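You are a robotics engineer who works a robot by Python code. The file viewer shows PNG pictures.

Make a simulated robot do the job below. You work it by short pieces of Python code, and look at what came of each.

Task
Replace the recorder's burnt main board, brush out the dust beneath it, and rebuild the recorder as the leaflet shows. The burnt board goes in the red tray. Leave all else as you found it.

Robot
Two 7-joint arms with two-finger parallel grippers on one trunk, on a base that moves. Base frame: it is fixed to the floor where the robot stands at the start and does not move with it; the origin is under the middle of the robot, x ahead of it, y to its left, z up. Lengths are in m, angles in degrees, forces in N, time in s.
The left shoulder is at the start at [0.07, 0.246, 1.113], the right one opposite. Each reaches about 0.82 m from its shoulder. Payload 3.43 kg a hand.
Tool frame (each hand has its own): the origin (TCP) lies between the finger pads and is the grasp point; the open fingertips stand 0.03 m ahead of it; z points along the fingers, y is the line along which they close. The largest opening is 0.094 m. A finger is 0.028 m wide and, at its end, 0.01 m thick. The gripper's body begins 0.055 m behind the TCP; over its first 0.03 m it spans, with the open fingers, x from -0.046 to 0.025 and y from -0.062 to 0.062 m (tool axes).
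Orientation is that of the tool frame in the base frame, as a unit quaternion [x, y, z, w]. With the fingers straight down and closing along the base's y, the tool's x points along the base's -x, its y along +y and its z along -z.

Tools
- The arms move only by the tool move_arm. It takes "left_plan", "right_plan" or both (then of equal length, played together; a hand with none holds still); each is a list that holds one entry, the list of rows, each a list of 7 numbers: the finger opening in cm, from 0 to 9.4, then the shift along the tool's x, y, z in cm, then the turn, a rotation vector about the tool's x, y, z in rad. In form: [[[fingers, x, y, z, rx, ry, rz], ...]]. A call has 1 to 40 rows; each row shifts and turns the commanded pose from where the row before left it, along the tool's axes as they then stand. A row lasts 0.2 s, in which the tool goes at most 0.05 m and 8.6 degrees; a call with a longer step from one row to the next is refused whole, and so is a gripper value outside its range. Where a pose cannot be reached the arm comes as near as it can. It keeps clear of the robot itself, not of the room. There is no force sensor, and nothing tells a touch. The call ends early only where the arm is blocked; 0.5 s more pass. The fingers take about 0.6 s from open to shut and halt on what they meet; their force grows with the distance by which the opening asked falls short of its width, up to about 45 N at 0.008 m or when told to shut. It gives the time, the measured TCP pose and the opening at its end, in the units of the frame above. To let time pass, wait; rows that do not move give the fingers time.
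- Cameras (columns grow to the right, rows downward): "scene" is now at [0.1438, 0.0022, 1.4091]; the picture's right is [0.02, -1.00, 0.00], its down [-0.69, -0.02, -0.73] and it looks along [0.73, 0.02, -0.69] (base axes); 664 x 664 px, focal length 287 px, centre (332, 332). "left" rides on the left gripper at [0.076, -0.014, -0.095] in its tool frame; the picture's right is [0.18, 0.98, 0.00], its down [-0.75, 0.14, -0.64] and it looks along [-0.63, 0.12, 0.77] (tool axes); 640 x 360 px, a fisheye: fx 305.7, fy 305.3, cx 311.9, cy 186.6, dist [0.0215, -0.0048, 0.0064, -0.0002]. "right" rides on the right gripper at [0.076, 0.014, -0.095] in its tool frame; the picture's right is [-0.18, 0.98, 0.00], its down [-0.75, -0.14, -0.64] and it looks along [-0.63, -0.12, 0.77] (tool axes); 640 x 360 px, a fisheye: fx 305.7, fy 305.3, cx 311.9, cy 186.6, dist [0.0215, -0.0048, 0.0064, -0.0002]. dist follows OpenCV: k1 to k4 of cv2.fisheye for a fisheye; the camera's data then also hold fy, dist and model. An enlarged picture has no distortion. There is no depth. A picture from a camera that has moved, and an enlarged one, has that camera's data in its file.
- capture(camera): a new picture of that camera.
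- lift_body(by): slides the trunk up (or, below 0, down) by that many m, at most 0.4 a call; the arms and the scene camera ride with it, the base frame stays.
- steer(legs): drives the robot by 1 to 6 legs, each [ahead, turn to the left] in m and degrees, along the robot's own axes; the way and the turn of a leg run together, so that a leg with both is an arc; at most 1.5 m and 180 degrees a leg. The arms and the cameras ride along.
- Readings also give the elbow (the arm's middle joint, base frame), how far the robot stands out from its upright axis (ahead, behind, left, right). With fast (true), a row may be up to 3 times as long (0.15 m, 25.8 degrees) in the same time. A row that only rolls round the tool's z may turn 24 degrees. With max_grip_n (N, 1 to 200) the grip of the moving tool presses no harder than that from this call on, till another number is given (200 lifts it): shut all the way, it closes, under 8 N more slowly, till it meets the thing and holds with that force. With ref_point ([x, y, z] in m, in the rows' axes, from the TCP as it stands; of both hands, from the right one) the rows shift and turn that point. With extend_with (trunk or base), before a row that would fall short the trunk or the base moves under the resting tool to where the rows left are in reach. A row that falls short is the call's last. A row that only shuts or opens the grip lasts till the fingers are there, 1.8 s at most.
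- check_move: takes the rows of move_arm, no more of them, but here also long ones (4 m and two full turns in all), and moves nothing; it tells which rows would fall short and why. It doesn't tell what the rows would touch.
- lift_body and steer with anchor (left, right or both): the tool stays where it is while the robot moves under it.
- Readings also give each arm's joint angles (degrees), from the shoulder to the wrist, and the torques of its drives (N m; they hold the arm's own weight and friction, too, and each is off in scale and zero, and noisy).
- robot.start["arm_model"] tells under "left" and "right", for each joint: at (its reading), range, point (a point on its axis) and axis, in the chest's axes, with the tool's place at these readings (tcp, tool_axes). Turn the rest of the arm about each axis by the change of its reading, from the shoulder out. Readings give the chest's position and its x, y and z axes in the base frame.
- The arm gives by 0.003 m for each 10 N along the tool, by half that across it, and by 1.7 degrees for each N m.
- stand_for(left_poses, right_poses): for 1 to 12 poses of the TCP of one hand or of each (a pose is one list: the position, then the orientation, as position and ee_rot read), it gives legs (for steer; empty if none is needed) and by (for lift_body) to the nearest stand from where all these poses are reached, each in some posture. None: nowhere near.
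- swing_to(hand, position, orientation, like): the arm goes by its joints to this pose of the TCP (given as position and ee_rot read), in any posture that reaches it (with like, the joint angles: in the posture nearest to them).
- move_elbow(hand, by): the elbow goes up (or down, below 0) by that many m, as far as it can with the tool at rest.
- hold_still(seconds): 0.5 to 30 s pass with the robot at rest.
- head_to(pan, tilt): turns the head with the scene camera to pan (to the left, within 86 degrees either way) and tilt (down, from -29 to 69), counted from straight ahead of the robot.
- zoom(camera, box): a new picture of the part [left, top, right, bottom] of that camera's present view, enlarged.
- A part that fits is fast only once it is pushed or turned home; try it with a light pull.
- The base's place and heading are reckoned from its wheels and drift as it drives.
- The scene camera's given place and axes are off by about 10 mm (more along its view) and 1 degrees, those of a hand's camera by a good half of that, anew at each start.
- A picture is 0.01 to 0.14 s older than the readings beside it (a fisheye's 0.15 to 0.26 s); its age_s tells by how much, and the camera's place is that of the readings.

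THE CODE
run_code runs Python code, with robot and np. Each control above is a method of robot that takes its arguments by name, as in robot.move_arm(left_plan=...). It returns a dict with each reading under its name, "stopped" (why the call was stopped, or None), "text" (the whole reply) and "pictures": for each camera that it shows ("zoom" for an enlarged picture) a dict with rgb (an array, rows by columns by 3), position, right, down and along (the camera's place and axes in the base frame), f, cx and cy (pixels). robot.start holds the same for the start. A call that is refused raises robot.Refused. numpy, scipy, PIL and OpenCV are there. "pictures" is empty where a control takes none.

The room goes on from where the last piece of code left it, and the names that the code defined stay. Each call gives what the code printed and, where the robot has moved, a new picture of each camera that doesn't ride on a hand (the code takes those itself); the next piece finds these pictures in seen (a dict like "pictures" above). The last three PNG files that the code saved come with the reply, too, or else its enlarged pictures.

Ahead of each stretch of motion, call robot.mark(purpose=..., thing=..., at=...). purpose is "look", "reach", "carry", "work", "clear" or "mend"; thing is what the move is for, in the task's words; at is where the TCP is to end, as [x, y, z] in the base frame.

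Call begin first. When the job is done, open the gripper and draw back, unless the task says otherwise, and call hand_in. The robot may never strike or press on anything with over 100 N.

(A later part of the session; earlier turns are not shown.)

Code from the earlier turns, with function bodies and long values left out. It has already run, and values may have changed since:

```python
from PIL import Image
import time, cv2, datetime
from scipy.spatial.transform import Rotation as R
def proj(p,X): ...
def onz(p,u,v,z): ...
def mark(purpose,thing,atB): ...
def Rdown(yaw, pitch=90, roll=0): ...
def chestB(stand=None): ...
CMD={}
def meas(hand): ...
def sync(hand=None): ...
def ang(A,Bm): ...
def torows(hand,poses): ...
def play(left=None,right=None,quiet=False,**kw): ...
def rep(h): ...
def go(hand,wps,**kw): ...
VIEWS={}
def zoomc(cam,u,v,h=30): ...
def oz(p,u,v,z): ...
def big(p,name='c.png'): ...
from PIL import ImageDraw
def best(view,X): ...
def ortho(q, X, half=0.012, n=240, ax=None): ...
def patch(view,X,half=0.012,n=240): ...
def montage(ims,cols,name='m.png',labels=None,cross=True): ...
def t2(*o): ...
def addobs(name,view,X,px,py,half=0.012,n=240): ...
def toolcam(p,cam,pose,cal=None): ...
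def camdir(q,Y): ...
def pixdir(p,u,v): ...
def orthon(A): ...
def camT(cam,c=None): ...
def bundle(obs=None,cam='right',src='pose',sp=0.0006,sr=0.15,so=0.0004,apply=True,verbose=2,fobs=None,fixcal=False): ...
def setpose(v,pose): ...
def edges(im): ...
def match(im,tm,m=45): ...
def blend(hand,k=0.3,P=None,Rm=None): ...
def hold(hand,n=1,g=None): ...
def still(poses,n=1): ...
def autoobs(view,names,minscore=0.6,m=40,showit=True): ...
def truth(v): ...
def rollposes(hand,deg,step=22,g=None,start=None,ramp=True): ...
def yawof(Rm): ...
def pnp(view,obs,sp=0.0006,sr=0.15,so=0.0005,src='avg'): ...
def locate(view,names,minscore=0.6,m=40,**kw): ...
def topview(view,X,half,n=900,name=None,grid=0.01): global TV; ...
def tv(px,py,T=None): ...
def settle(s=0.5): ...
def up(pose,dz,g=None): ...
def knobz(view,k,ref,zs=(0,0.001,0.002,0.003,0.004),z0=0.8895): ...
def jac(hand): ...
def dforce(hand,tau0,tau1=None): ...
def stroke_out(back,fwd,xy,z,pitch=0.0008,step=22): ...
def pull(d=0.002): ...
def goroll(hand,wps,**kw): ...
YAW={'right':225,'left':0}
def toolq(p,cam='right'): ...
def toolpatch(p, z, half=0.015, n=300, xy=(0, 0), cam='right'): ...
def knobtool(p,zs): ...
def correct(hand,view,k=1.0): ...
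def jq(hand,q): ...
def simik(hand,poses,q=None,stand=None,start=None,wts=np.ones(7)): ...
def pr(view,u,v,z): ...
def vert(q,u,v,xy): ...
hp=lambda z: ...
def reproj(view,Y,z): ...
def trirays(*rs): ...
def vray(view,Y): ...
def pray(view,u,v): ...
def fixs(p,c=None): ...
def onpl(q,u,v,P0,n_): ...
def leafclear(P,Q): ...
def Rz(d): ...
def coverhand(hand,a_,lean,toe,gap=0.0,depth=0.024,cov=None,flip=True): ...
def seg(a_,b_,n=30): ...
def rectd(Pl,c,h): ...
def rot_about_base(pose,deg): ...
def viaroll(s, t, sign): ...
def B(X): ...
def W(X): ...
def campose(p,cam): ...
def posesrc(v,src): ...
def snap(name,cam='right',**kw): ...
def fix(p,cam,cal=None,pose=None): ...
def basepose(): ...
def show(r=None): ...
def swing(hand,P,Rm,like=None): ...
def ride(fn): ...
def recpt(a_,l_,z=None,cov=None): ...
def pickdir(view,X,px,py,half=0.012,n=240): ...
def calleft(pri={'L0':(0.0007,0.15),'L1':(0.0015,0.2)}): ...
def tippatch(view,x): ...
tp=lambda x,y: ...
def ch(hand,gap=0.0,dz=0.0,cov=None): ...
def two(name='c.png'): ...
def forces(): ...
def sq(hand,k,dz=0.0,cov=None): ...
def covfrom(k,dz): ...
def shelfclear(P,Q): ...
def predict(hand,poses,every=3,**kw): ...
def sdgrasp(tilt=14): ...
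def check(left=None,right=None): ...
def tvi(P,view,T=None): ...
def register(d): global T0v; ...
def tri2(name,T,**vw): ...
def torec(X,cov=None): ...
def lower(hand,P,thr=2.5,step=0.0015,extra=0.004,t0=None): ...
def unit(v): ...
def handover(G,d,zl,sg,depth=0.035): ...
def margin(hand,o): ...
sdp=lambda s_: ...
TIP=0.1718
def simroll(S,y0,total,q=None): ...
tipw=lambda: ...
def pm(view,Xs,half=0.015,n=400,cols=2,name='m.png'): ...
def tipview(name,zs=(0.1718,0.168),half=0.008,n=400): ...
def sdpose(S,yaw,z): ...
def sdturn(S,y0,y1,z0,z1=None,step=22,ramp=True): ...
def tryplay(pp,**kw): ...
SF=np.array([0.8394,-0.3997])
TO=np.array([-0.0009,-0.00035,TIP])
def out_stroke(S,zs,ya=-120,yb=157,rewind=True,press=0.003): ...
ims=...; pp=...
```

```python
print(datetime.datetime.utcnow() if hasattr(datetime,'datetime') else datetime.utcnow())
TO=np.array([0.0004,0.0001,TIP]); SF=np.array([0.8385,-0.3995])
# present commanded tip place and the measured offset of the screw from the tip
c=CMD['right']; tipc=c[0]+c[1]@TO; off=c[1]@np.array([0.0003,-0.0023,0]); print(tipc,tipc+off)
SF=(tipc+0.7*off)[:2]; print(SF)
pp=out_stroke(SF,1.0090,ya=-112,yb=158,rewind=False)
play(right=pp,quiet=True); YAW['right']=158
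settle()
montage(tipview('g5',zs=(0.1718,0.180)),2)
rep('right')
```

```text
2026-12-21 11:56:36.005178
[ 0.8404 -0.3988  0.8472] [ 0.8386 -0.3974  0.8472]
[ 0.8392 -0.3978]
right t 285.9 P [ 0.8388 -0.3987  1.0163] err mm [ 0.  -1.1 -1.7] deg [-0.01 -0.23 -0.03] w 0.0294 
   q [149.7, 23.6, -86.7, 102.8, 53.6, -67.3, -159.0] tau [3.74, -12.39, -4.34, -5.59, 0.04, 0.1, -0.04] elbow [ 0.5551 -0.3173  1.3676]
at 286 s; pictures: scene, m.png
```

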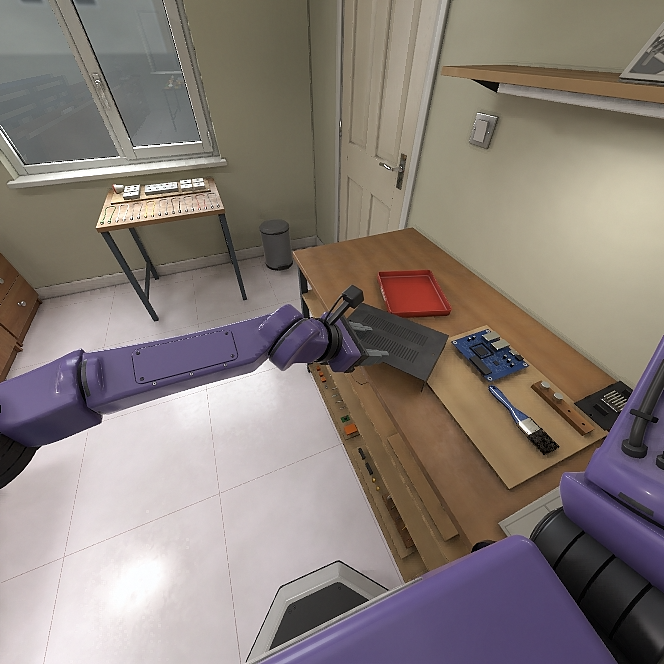

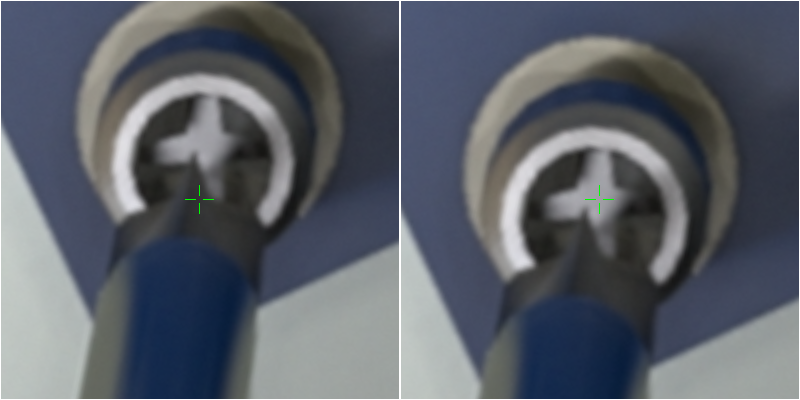

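```python
SF=np.array([0.8389,-0.3985])
pp=sdturn(SF,158,-114,1.0195,step=23.5)+out_stroke(SF,1.0095,ya=-114,yb=160,rewind=False)
play(right=pp,quiet=True); YAW['right']=160
settle()
montage(tipview('g6',zs=(0.1718,0.180)),2)
rep('right')
```

```text
right t 293.2 P [ 0.8384 -0.3994  1.0154] err mm [-0.1 -1.1 -3.1] deg [-0.23  0.12 -0.32] w 0.0294 
   q [146.7, 23.3, -87.3, 103.0, 57.2, -68.8, -162.7] tau [4.8, -11.68, -4.5, -5.72, 0.04, 0.07, -0.09] elbow [ 0.5544 -0.306   1.3597]
at 293 s; pictures: scene, m.png
```

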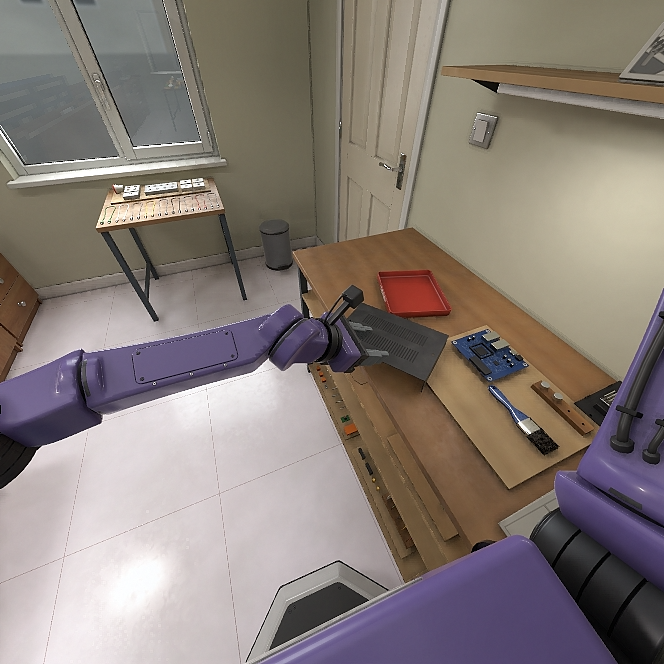

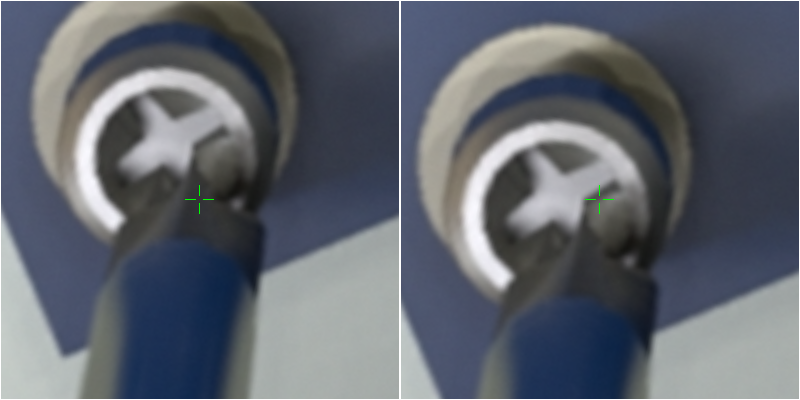

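```python
SF=np.array([0.8391,-0.3983])
pp=[sdpose(SF,160,1.0215)]+sdturn(SF,160,-81,1.0215,1.0205,step=23.5)
play(right=pp,quiet=True); YAW['right']=-81
settle()
montage(tipview('g7',zs=(0.1718,0.178),half=0.008,n=500),2)
rep('right')
```

```text
right t 297.0 P [ 0.8388 -0.4001  1.0166] err mm [-0.2 -1.4 -3.9] deg [ 0.13 -0.22 -0.32] w 0.0294 
   q [127.0, 23.1, -92.0, 102.9, 82.5, -84.0, 71.9] tau [6.01, -8.81, -7.32, -4.18, 0.06, 0.04, -0.02] elbow [ 0.5544 -0.242   1.3016]
at 297 s; pictures: scene, m.png
```

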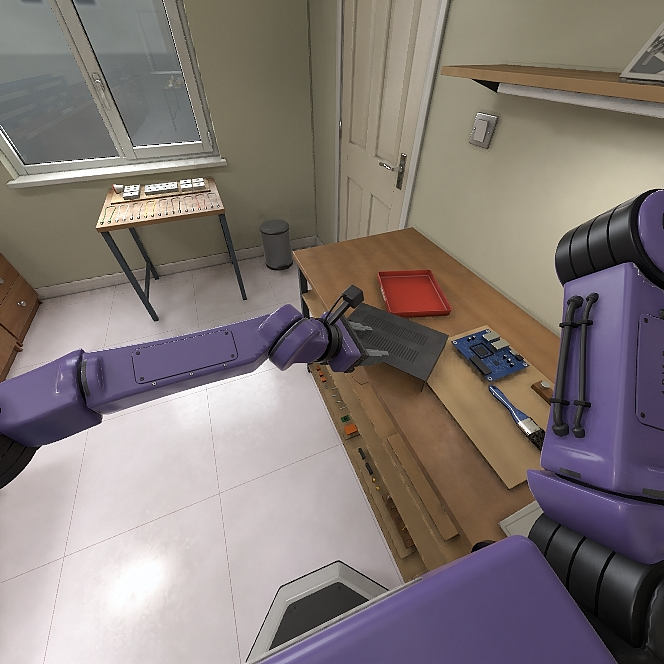

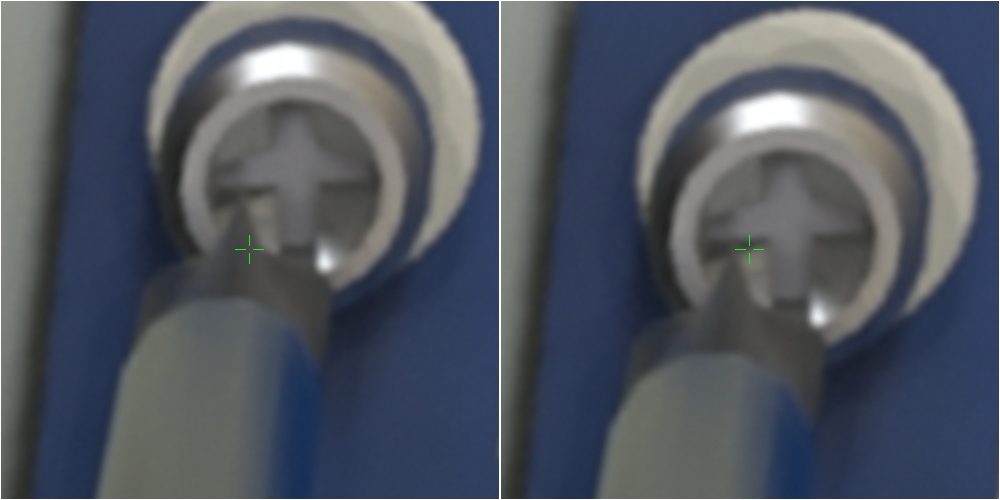

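```python
c=CMD['right']; c[0][2]-=0.0032
SF=SF+np.array([0.0011,0.0006])
pp=out_stroke(SF,1.0102,ya=-81,yb=160,rewind=False,press=0.0025)
play(right=pp,quiet=True); YAW['right']=160
settle()
montage(tipview('g8',zs=(0.1718,0.178),n=500),2)
rep('right')
```

```text
right t 301.5 P [ 0.8388 -0.3988  1.018 ] err mm [-1.  -1.3 -1.2] deg [-0.23 -0.11  0.02] w 0.0294 
   q [144.9, 23.0, -88.1, 102.7, 59.9, -70.8, -163.0] tau [4.44, -11.45, -5.06, -5.68, 0.06, 0.09, 0.02] elbow [ 0.5538 -0.3002  1.3582]
at 301 s; pictures: scene, m.png
```

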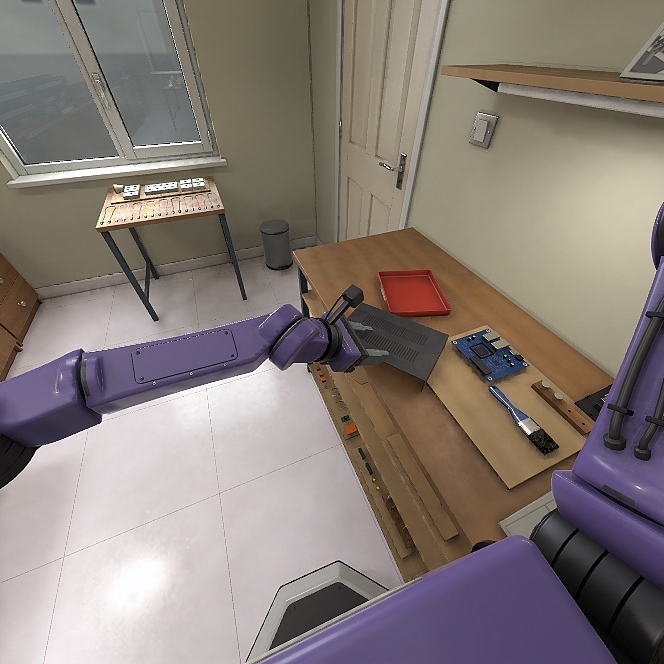

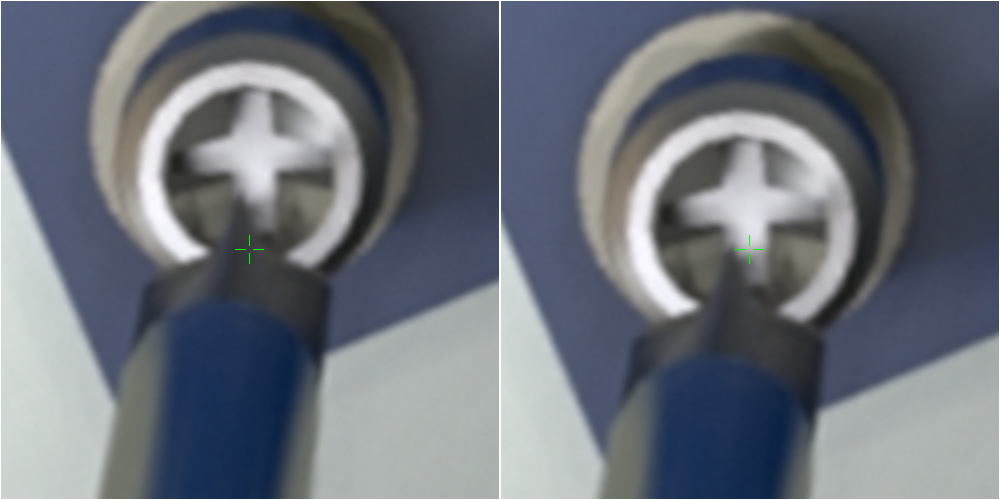

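```python
from scipy.ndimage import map_coordinates, gaussian_filter
def fitcirc(im,c0,r,sign,ang=(-200,20),search=30,feat=None,rs=(0,)):
    g=gaussian_filter((im.astype(float).mean(2) if feat is None else feat),1.2)
    th=np.radians(np.arange(ang[0],ang[1],3.0)); best=(-1e9,None)
    for step,rad in [(2,search),(0.25,2.5)]:
        cc=c0 if best[1] is None else best[1][:2]
        for dr in rs:
            dx,dy=np.meshgrid(np.arange(-rad,rad+1e-6,step),np.arange(-rad,rad+1e-6,step))
            X=cc[0]+dx.reshape(-1,1); Y=cc[1]+dy.reshape(-1,1)
            a=map_coordinates(g,[Y+(r+dr+2.5)*np.sin(th),X+(r+dr+2.5)*np.cos(th)],order=1,mode='nearest')
            b=map_coordinates(g,[Y+(r+dr-2.5)*np.sin(th),X+(r+dr-2.5)*np.cos(th)],order=1,mode='nearest')
            s=np.clip(sign*(a-b),-25,25).mean(1); i=s.argmax()
            if s[i]>best[0]: best=(s[i],np.array([X[i,0],Y[i,0],r+dr]))
    return best
def tp_(view,z,half=0.010,n=500,k=0,xy=(0,0)):
    o=toolpatch(VIEWS[view]['tiles'][k],z,half,n,xy); return o[0] if isinstance(o,tuple) else o
def padring(view,zp=0.182,draw=True):
    im=tp_(view,zp); f=im.astype(float)
    s1,c1=fitcirc(im,(250,235),138,-1,ang=(-190,10),search=80,feat=(f[...,0]+f[...,1])/2-f[...,2]*0.8,rs=(-2,-1,0,1,2))
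    s2,c2=fitcirc(im,(c1[0]-5,c1[1]+40),74,+1,ang=(-200,20),search=24,rs=(-3,-1.5,0,1.5,3))
    o=im.copy()
    cv2.circle(o,(int(c1[0]),int(c1[1])),int(c1[2]),(0,255,0),1); cv2.circle(o,(int(c2[0]),int(c2[1])),int(c2[2]),(255,0,0),1)
    d=(c2[:2]-c1[:2])/25
    print(view,'pad',c1,'ring',c2,'d mm',np.round(d,2),'h',round(d[1]/0.076*(zp+0.095),2),'yexp',round(-d[1]*14/76,2))
    return o
ims=[padring(v) for v in ['g0','g3','g40','g41','g42','g5','g6','g7','g8']]
montage([cv2.resize(i,(400,400)) for i in ims],3)
```

```text
g0 pad [248. 225. 136.] ring [243. 247.  71.] d mm [-0.2   0.88] h 3.21 yexp -0.16
g3 pad [229.   290.75 137.  ] ring [224.  321.5  74. ] d mm [-0.2   1.23] h 4.48 yexp -0.23
g40 pad [210.   248.25 137.  ] ring [206.   282.25  72.5 ] d mm [-0.16  1.36] h 4.96 yexp -0.25
g41 pad [238.25 237.75 137.  ] ring [232.25 277.    72.5 ] d mm [-0.24  1.57] h 5.72 yexp -0.29
g42 pad [196. 221. 137.] ring [190.25 261.    71.  ] d mm [-0.23  1.6 ] h 5.83 yexp -0.29
g5 pad [248.25 236.75 138.  ] ring [243.25 280.75  71.  ] d mm [-0.2   1.76] h 6.41 yexp -0.32
g6 pad [201.5 223.  137. ] ring [206.75 283.75  77.  ] d mm [0.21 2.43] h 8.86 yexp -0.45
g7 pad [290.5  217.75 137.  ] ring [273.75 266.75  72.5 ] d mm [-0.67  1.96] h 7.14 yexp -0.36
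g8 pad [241.75 219.   136.  ] ring [234.5  257.75  74.  ] d mm [-0.29  1.55] h 5.65 yexp -0.29
at 301 s; pictures: m.png
```

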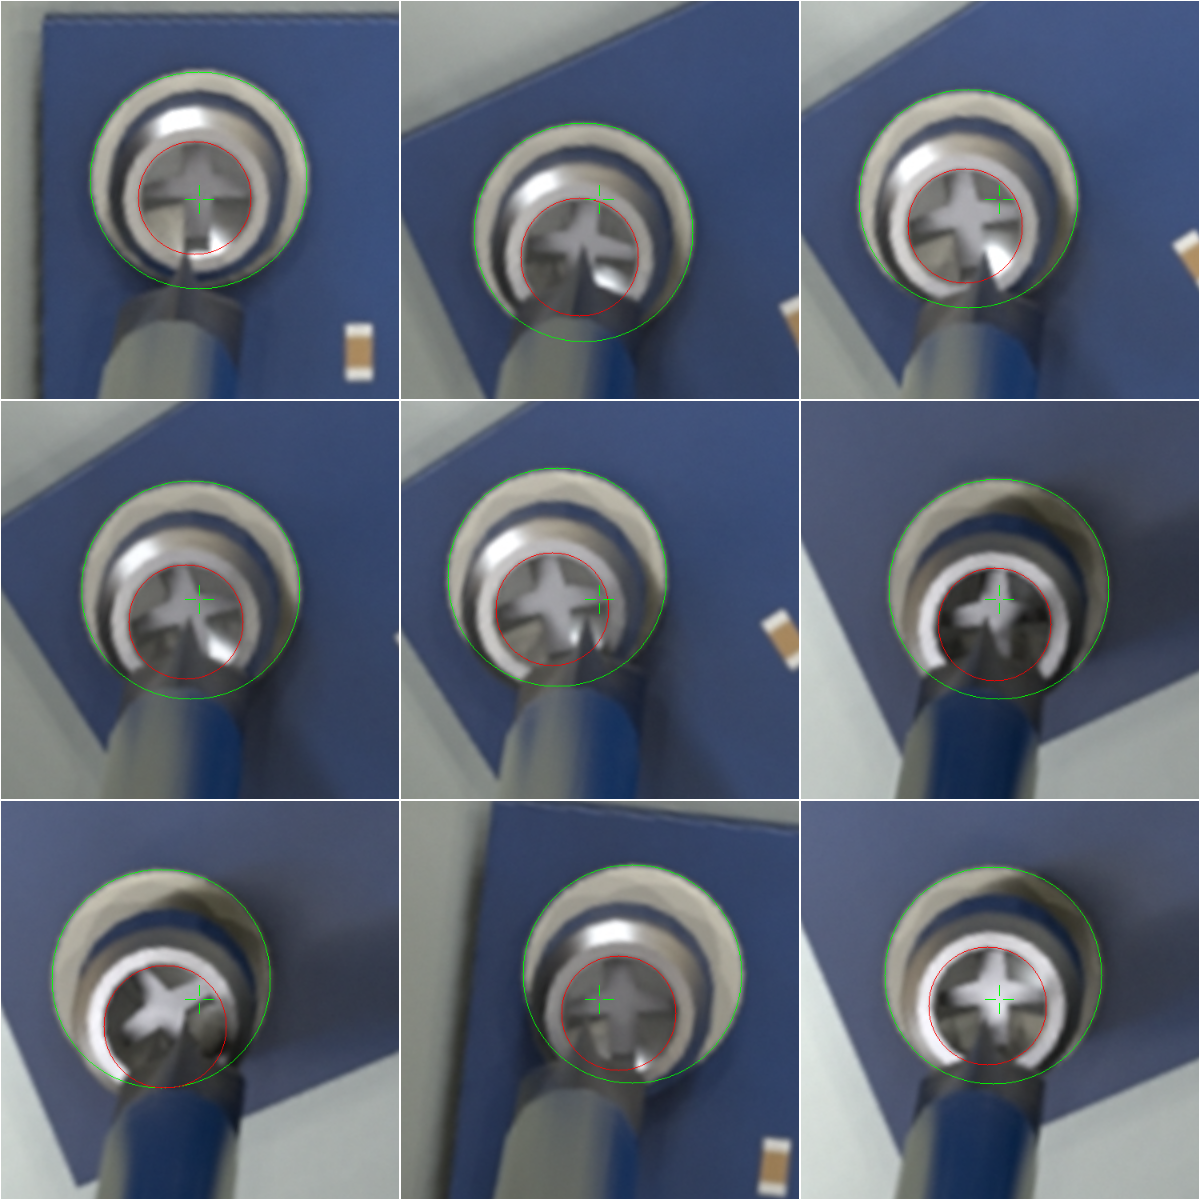

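```python
q=fix(VIEWS['g2']['full'],'right')
for u_,v_ in [(900,407),(1000,390),(1100,373),(1200,357),(1270,347),(200,474),(300,470)]:
    print(np.round(onz(q,u_/2,v_/2,0.8215),4))
q=fix(VIEWS['g0']['full'],'right')
for u_,v_ in [(1033,20),(1025,120),(1010,230),(990,320),(965,410)]:
    print('g0',np.round(onz(q,u_/2,v_/2,0.8215),4))
z_=zoomc('scene',348,305,35)
zz=fixs(z_)
im=Image.fromarray(z_['rgb']); d=ImageDraw.Draw(im)
Pl_,Rl_=meas('left')[:2]
for x_ in [0.06,0.08,0.10,0.12]:
    for z0_ in [-0.08,-0.10,-0.12,-0.14]:
        uv=proj(zz,Pl_+Rl_@np.array([x_,-0.014,z0_])); uv=np.array(uv).ravel()
        d.ellipse([uv[0]-3,uv[1]-3,uv[0]+3,uv[1]+3],fill=(255,255,0)); d.text((uv[0]+4,uv[1]),'%d,%d'%(x_*1000,z0_*1000),fill=(255,0,0))
im.resize((900,900)).save('a.png')
print(Rl_.T@unit(Pl_+Rl_@np.array([0.09,-0.014,-0.11])-zz['position']))
```

```text
[ 1.0552 -0.2365  0.8215]
[ 1.0517 -0.1561  0.8215]
[ 1.0491 -0.0606  0.8215]
[1.0486 0.0619 0.8215]
[1.0506 0.1754 0.8215]
[ 1.0601 -0.7983  0.8215]
[ 1.0614 -0.686   0.8215]
g0 [ 1.0581 -0.3623  0.8215]
g0 [ 1.0605 -0.4196  0.8215]
g0 [ 1.0639 -0.4904  0.8215]
g0 [ 1.0651 -0.5586  0.8215]
g0 [ 1.0663 -0.6424  0.8215]
[-0.3443 -0.5369  0.7702]
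at 301 s; pictures: a.png
```

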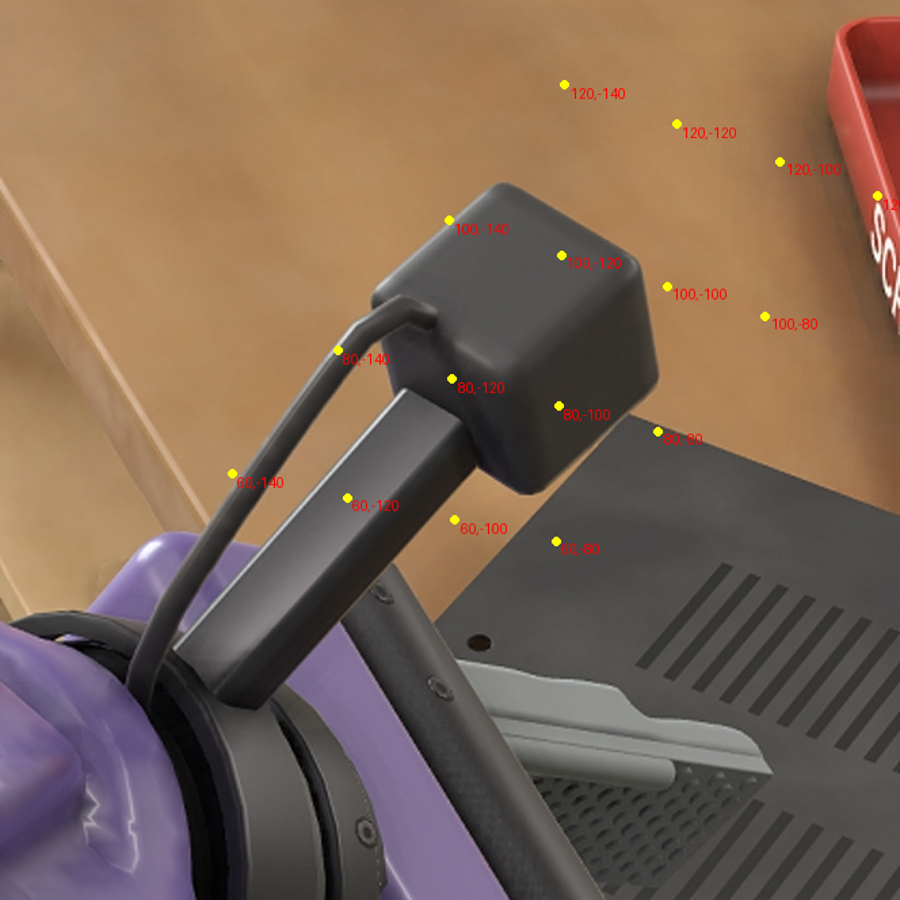

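```python
LEAN=0.0
def sdpose(S,yaw,z,lean=None):
    Rm=R.from_euler('y',-(LEAN if lean is None else lean),degrees=True).as_matrix()@Rdown(yaw)
    P=np.array([S[0],S[1],0.0])-Rm@TO; P[2]=z
    return (P,Rm,0.0)
def sdtravel(S0_,S1_,y0,y1,z0,z1,zmid,n,lean=None):
    out=[]
    wt=np.ones(n); wt[0]=wt[-1]=0.5; t=np.cumsum(wt)/wt.sum()
    for s in t:
        e=s*s*(3-2*s)
        z=np.interp(s,[0,0.22,0.8,1],[z0,zmid,zmid,z1])
        out.append(sdpose(np.array(S0_)+(np.array(S1_)-np.array(S0_))*e,y0+(y1-y0)*s,z,lean))
    return out
blend('right',0.4)
SBk=np.array([0.9677,-0.5265])
pp=sdtravel(SF,SBk,160,-80,CMD['right'][0][2],1.030,1.036,12)
LEAN=2.0
pp+=[sdpose(SBk,-80,1.024,1.0),sdpose(SBk,-80,1.020)]
for P,Rm,g in pp: print(np.round(P+Rm@TO,3),np.round(P+Rm@np.array([0.107,0.02,-0.11]),3))
o=predict('right',pp,4)
mark('reach','rear-right board screw',pp[-1][0])
tryplay(pp); YAW['right']=-80
settle()
montage(tipview('i0',zs=(0.1718,0.182),n=500),2); big(VIEWS['i0']['full'],'c.png')
```

```text
[ 0.841 -0.398  0.85 ] [ 0.922 -0.47   1.132]
[ 0.847 -0.404  0.858] [ 0.895 -0.501  1.139]
[ 0.857 -0.415  0.864] [ 0.866 -0.523  1.146]
[ 0.871 -0.429  0.864] [ 0.839 -0.532  1.146]
[ 0.887 -0.445  0.864] [ 0.819 -0.529  1.146]
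[ 0.904 -0.462  0.864] [ 0.809 -0.515  1.146]
[ 0.921 -0.479  0.864] [ 0.814 -0.494  1.146]
[ 0.937 -0.496  0.864] [ 0.832 -0.469  1.146]
[ 0.951 -0.51   0.864] [ 0.863 -0.446  1.146]
[ 0.961 -0.52   0.862] [ 0.904 -0.428  1.144]
[ 0.967 -0.526  0.86 ] [ 0.947 -0.419  1.141]
[ 0.968 -0.526  0.858] [ 0.969 -0.418  1.14 ]
[ 0.968 -0.526  0.852] [ 0.964 -0.418  1.134]
[ 0.968 -0.526  0.848] [ 0.959 -0.418  1.13 ]
0 [ 144.   23.  -89.  102.   62.  -72. -153.] elbow [ 0.554 -0.295  1.353] wrist [ 0.841 -0.398  1.212] leaf 0.184 shelf 0.138 err 0.0
4 [138.  34. -97.  90.  73. -84. -68.] elbow [ 0.598 -0.301  1.318] wrist [ 0.887 -0.444  1.226] leaf 0.198 shelf 0.121 err 0.0
8 [ 141.   52. -106.   67.   80.  -94.   22.] elbow [ 0.656 -0.358  1.275] wrist [ 0.951 -0.51   1.226] leaf 0.186 shelf 0.132 err 0.0
12 [ 141.   57. -107.   63.   83.  -94.   76.] elbow [ 0.668 -0.371  1.259] wrist [ 0.962 -0.527  1.214] leaf 0.173 shelf 0.144 err 0.0
13 [ 140.   55. -106.   66.   83.  -91.   74.] elbow [ 0.665 -0.365  1.261] wrist [ 0.955 -0.527  1.21 ] leaf 0.173 shelf 0.146 err 0.0
REFUSED row 1 steps farther than a row can; nothing moved
at 302 s; pictures: scene, m.png, c.png
```

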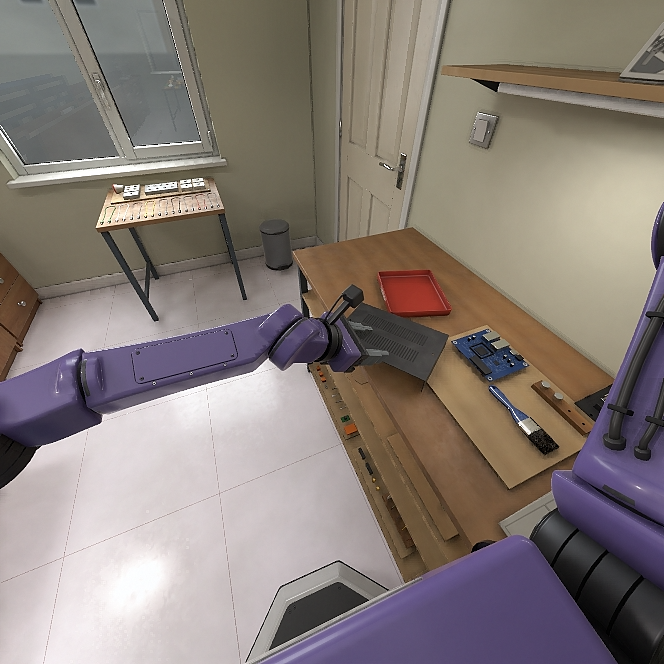

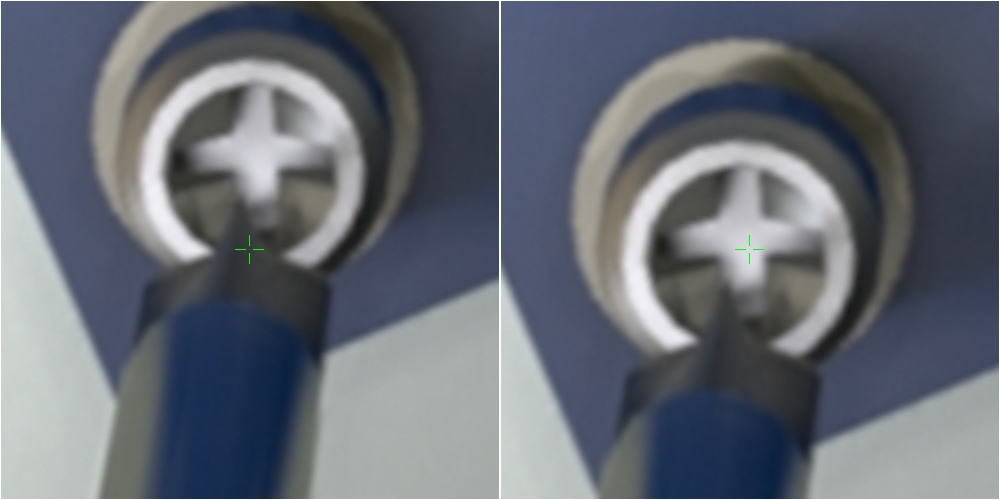

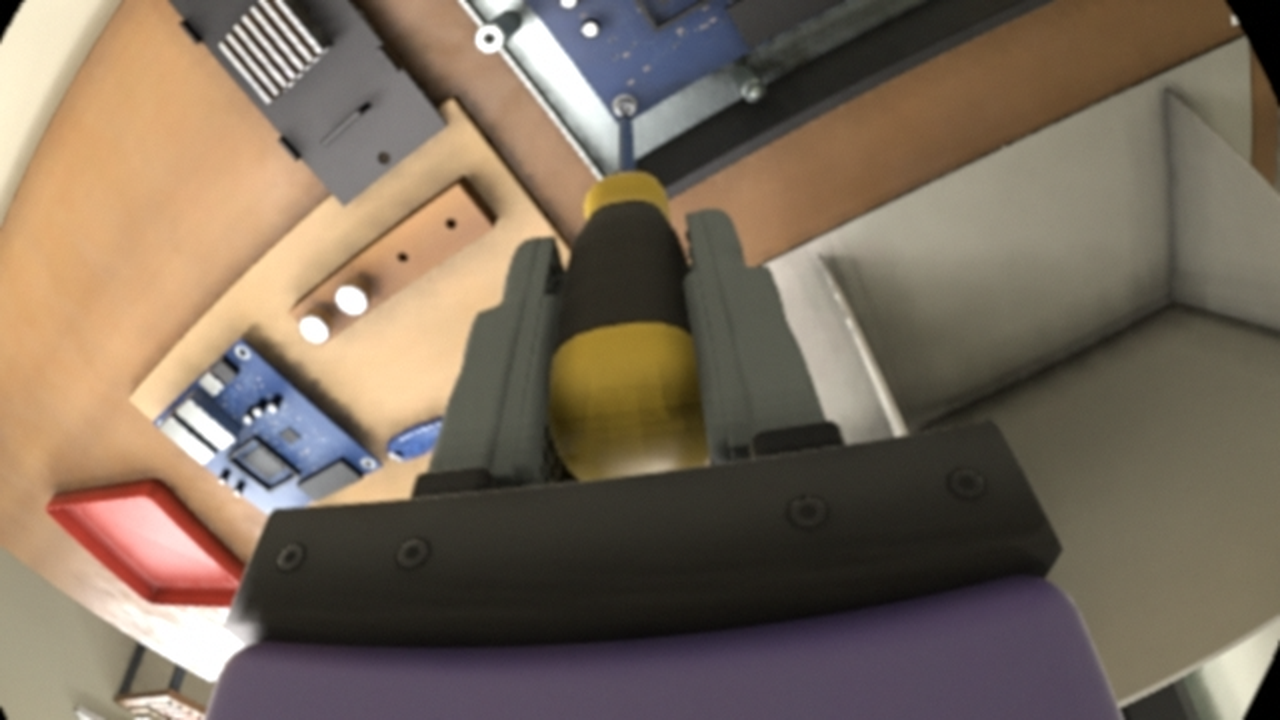

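```python
YAW['right']=160
def tryplay(pp,**kw):
    try:
        play(right=pp,**kw); return True
    except robot.Refused as e:
        print('REFUSED',e); return False
pp=[sdpose(SF,158,1.024,0)]+sdtravel(SF,SBk,158,-80,1.024,1.030,1.036,12,0)+[sdpose(SBk,-80,1.024,1.0),sdpose(SBk,-80,1.020)]
ok=tryplay(pp)
if not ok:
    pp=sdtravel(SF,SBk,160,-80,CMD['right'][0][2],1.030,1.036,30,0)+[sdpose(SBk,-80,1.024,1.0),sdpose(SBk,-80,1.020)]
    ok=tryplay(pp)
if ok:
    YAW['right']=-80
    settle()
    montage(tipview('i0',zs=(0.1718,0.182),n=500),2); big(VIEWS['i0']['full'],'c.png')
```

```text
REFUSED row 2 steps farther than a row can; nothing moved
right t 308.8 P [ 0.9624 -0.5269  1.0197] err mm [ 0.7  0.  -0.3] deg [ 0.14 -0.02 -0.08] w 0.0294 
   q [141.2, 55.0, -106.4, 65.7, 80.9, -90.7, 73.9] tau [0.12, -16.04, -5.98, -4.91, 0.03, 0.15, 0.0] elbow [ 0.665  -0.3662  1.2644]
at 309 s; pictures: scene, m.png, c.png
```

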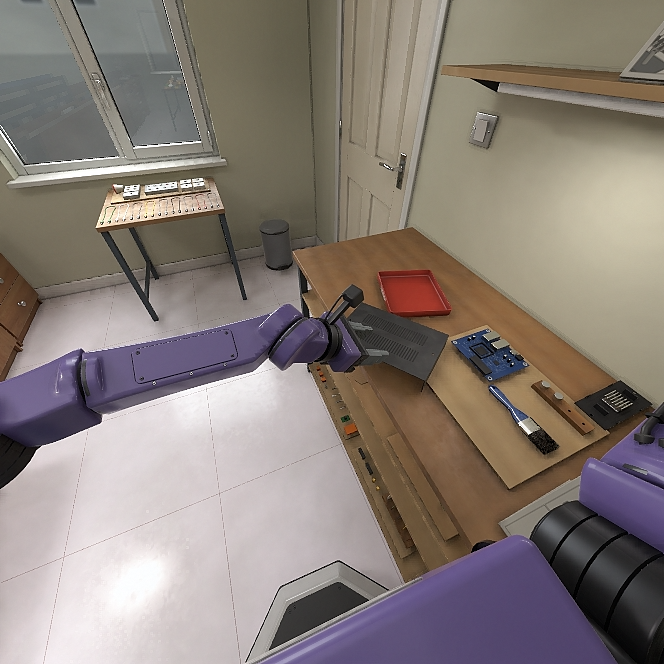

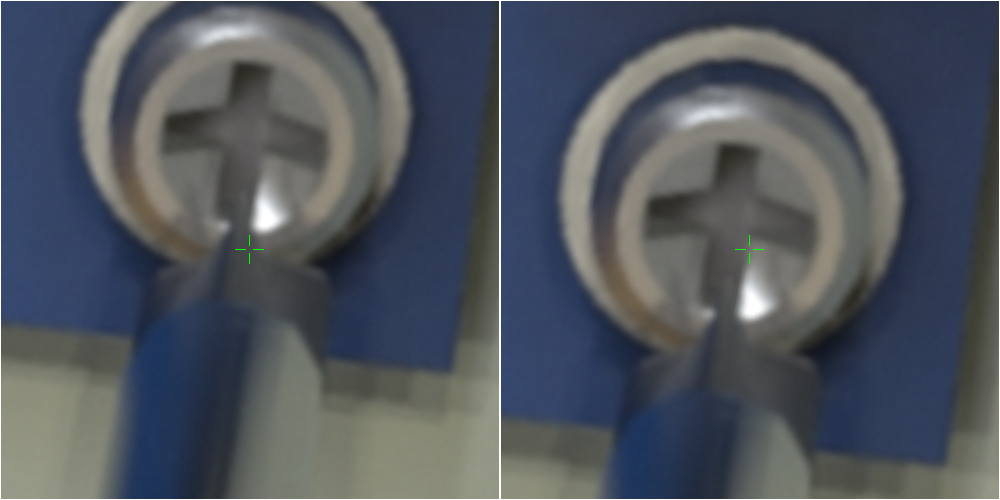

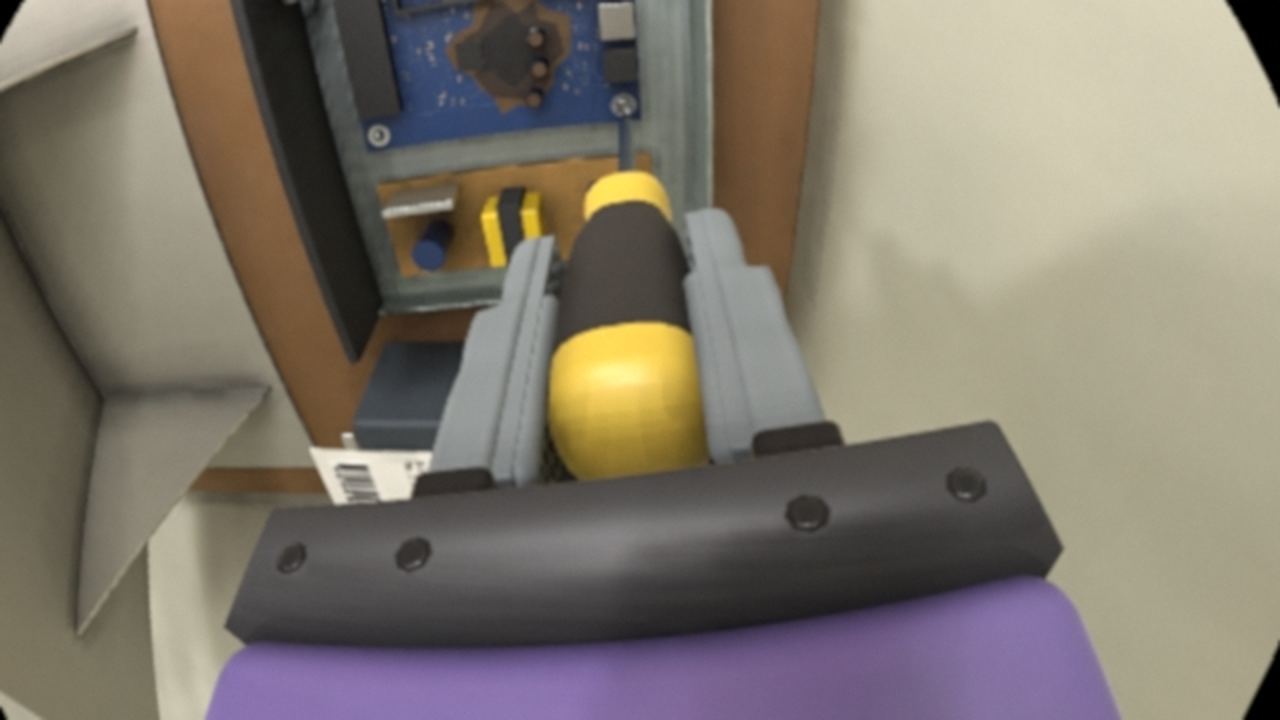

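```python
def padoff(view):
    """pad centre relative to the tip, in the bench frame (m), from a hover picture"""
    zp=(meas('right')[0][2]+CMD['right'][0][2])/2-0.834
    im=tp_(view,zp); f=im.astype(float)
    s1,c1=fitcirc(im,(250,235),138,-1,ang=(-190,10),search=80,feat=(f[...,0]+f[...,1])/2-f[...,2]*0.8,rs=(-2,-1,0,1,2))
    s2,c2=fitcirc(im,(c1[0]-5,c1[1]+40),73,+1,ang=(-200,20),search=24,rs=(-1.5,0,1.5))
    pt=np.array([-(c1[1]-249.5)/25000,(c1[0]-249.5)/25000,zp])
    X=CMD['right'][0]+CMD['right'][1]@pt
    d=(c2[:2]-c1[:2])/25
    o=im.copy(); cv2.circle(o,(int(c1[0]),int(c1[1])),int(c1[2]),(0,255,0),1); cv2.circle(o,(int(c2[0]),int(c2[1])),int(c2[2]),(255,0,0),1)
    print(view,'pad in tool',np.round(pt*1000,2),'score',round(s1,1),'S',np.round(X[:2],4),'head h',round(d[1]/0.076*(zp+0.095),2),'dy',round(d[0]+d[1]*14/76,2),'z read-cmd',round((meas('right')[0][2]-CMD['right'][0][2])*1000,1))
    return X[:2],o
def zfix(k=0.6):
    CMD['right'][0][2]+=k*(meas('right')[0][2]+0.0005-CMD['right'][0][2])
X,o=padoff('i0'); SBk=X
mark('work','rear-right board screw',[SBk[0],SBk[1],1.006])
ims=[o]
for k,ya in enumerate([-86,-128]):
    pp=out_stroke(SBk,1.0072+0.0005*k,ya=ya,yb=145,rewind=False)
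    pp+=sdturn(SBk,145,-128 if k==0 else -125,1.0072+0.0005*k+0.0095,step=23.5)
    if not tryplay(pp,quiet=True): break
    YAW['right']=-125
    settle(); tipview('i1%d'%k); zfix()
    X,o=padoff('i1%d'%k); ims.append(o)
    if np.linalg.norm(X-SBk)<0.003: SBk=SBk+0.7*(X-SBk)
montage(ims,3); rep('right')
```

```text
i0 pad in tool [  0.63  -0.76 185.9 ] score 23.4 S [ 0.9673 -0.5264] head h 3.81 dy 0.14 z read-cmd -0.2
i10 pad in tool [ -0.24  -1.05 182.85] score 18.1 S [ 0.9664 -0.5262] head h 3.47 dy 0.1 z read-cmd -0.3
i11 pad in tool [ -0.35  -0.74 183.03] score 20.4 S [ 0.9659 -0.5264] head h 4.1 dy 0.15 z read-cmd -0.5
right t 323.9 P [ 0.9622 -0.5264  1.0168] err mm [ 1.8  0.2 -0.5] deg [-0.06  0.02 -0.41] w 0.0294 
   q [138.3, 55.3, -105.8, 66.3, 83.7, -91.2, 117.9] tau [0.57, -14.8, -6.5, -4.35, 0.08, 0.11, -0.04] elbow [ 0.6646 -0.364   1.2618]
at 324 s; pictures: scene, m.png
```

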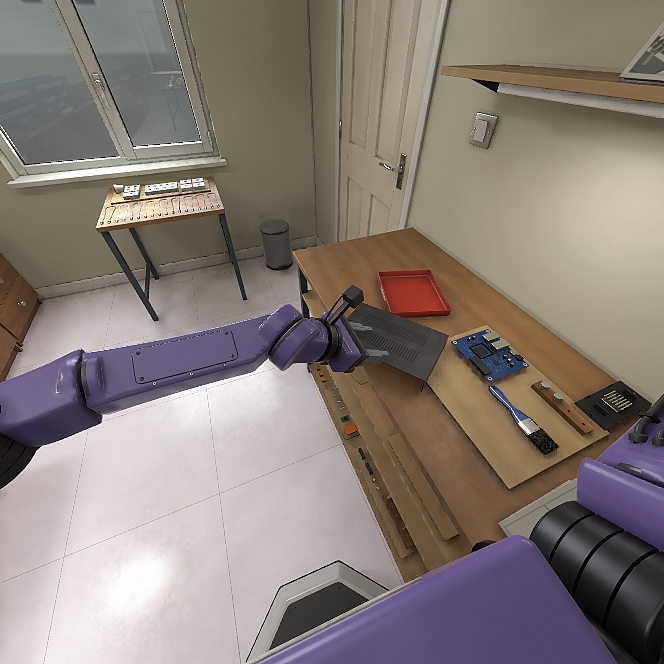

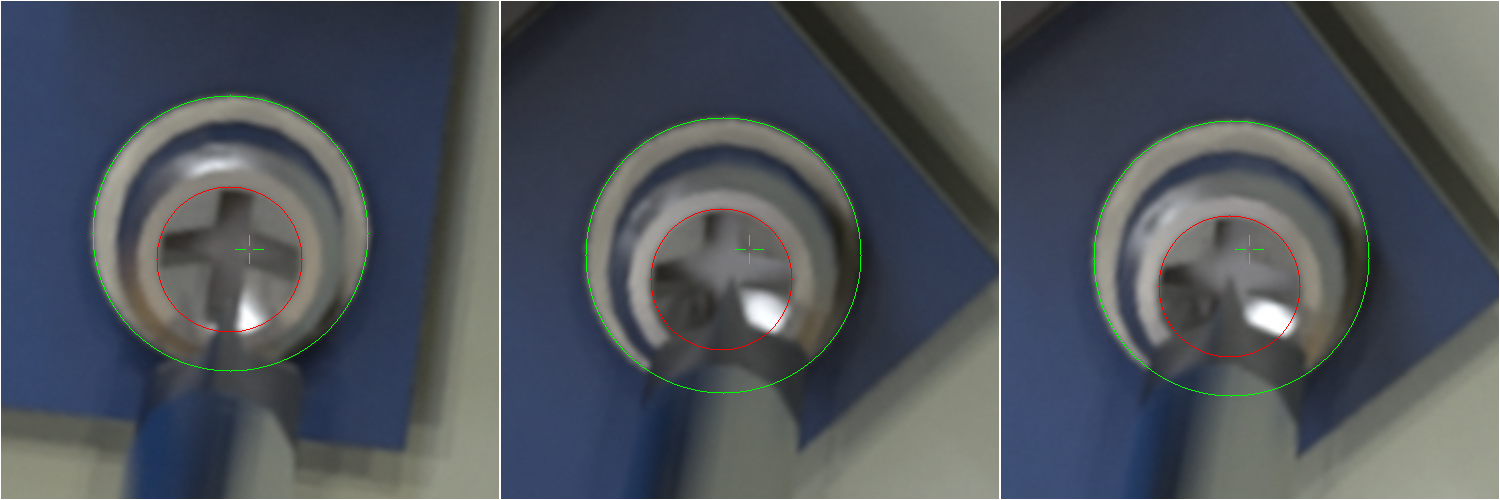

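```python
TO=np.array([0.0008,0.0,TIP])
ims=[]
for k in range(2,6):
    zs=1.0072+0.0005*k
    pp=out_stroke(SBk,zs,ya=-128,yb=145 if k<5 else 148,rewind=False)
    if k<5: pp+=sdturn(SBk,145,-128,zs+0.0095,step=23.5)
    if not tryplay(pp,quiet=True): break
    YAW['right']=-128 if k<5 else 148
    settle(); tipview('i1%d'%k); zfix()
    X,o=padoff('i1%d'%k); ims.append(o)
    if np.linalg.norm(X-SBk)<0.003 and k<5: SBk=SBk+0.7*(X-SBk)
montage(ims,2); rep('right')
```

```text
i12 pad in tool [ -0.03   0.91 182.65] score 20.0 S [ 0.9667 -0.5276] head h 4.68 dy 0.06 z read-cmd -0.9
i13 pad in tool [  0.63  -0.37 183.07] score 19.7 S [ 0.9666 -0.5271] head h 5.78 dy 0.23 z read-cmd -0.9
i14 pad in tool [  0.77  -0.3  183.81] score 18.2 S [ 0.9667 -0.527 ] head h 6.13 dy 0.22 z read-cmd -0.8
i15 pad in tool [  0.08  -0.52 183.89] score 16.7 S [ 0.9668 -0.5262] head h 9.25 dy 0.24 z read-cmd -0.8
right t 350.9 P [ 0.96   -0.5261  1.0175] err mm [ 0.   0.5 -0.8] deg [ 0.11  0.23 -0.14] w 0.0294 
   q [150.7, 52.8, -105.5, 67.1, 68.9, -84.4, -153.9] tau [-0.17, -16.62, -5.24, -4.84, -0.13, -0.24, -0.02] elbow [ 0.6588 -0.3829  1.2822]
at 351 s; pictures: scene, m.png
```

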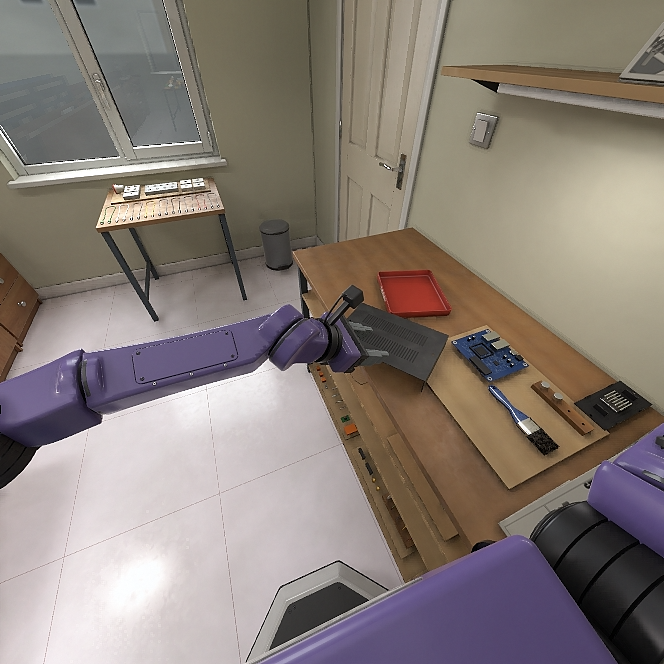

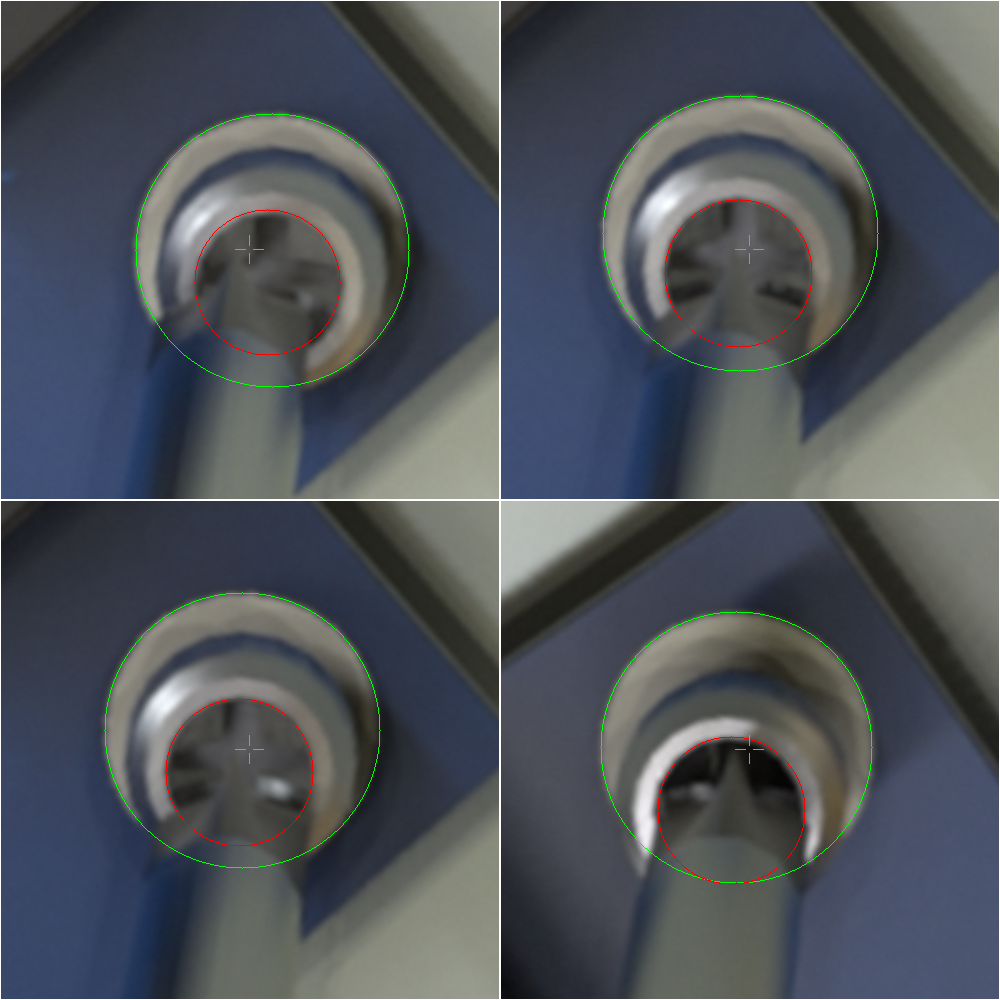

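```python
ims=tipview('i2',zs=(0.168,0.1718),half=0.008,n=500)
ims+=[tp_('g1',0.168,0.008,500),tp_('g2',0.168,0.008,500)]
montage(ims,2); big(VIEWS['i2']['full'],'c.png')
```

```text
at 351 s; pictures: m.png, c.png
```

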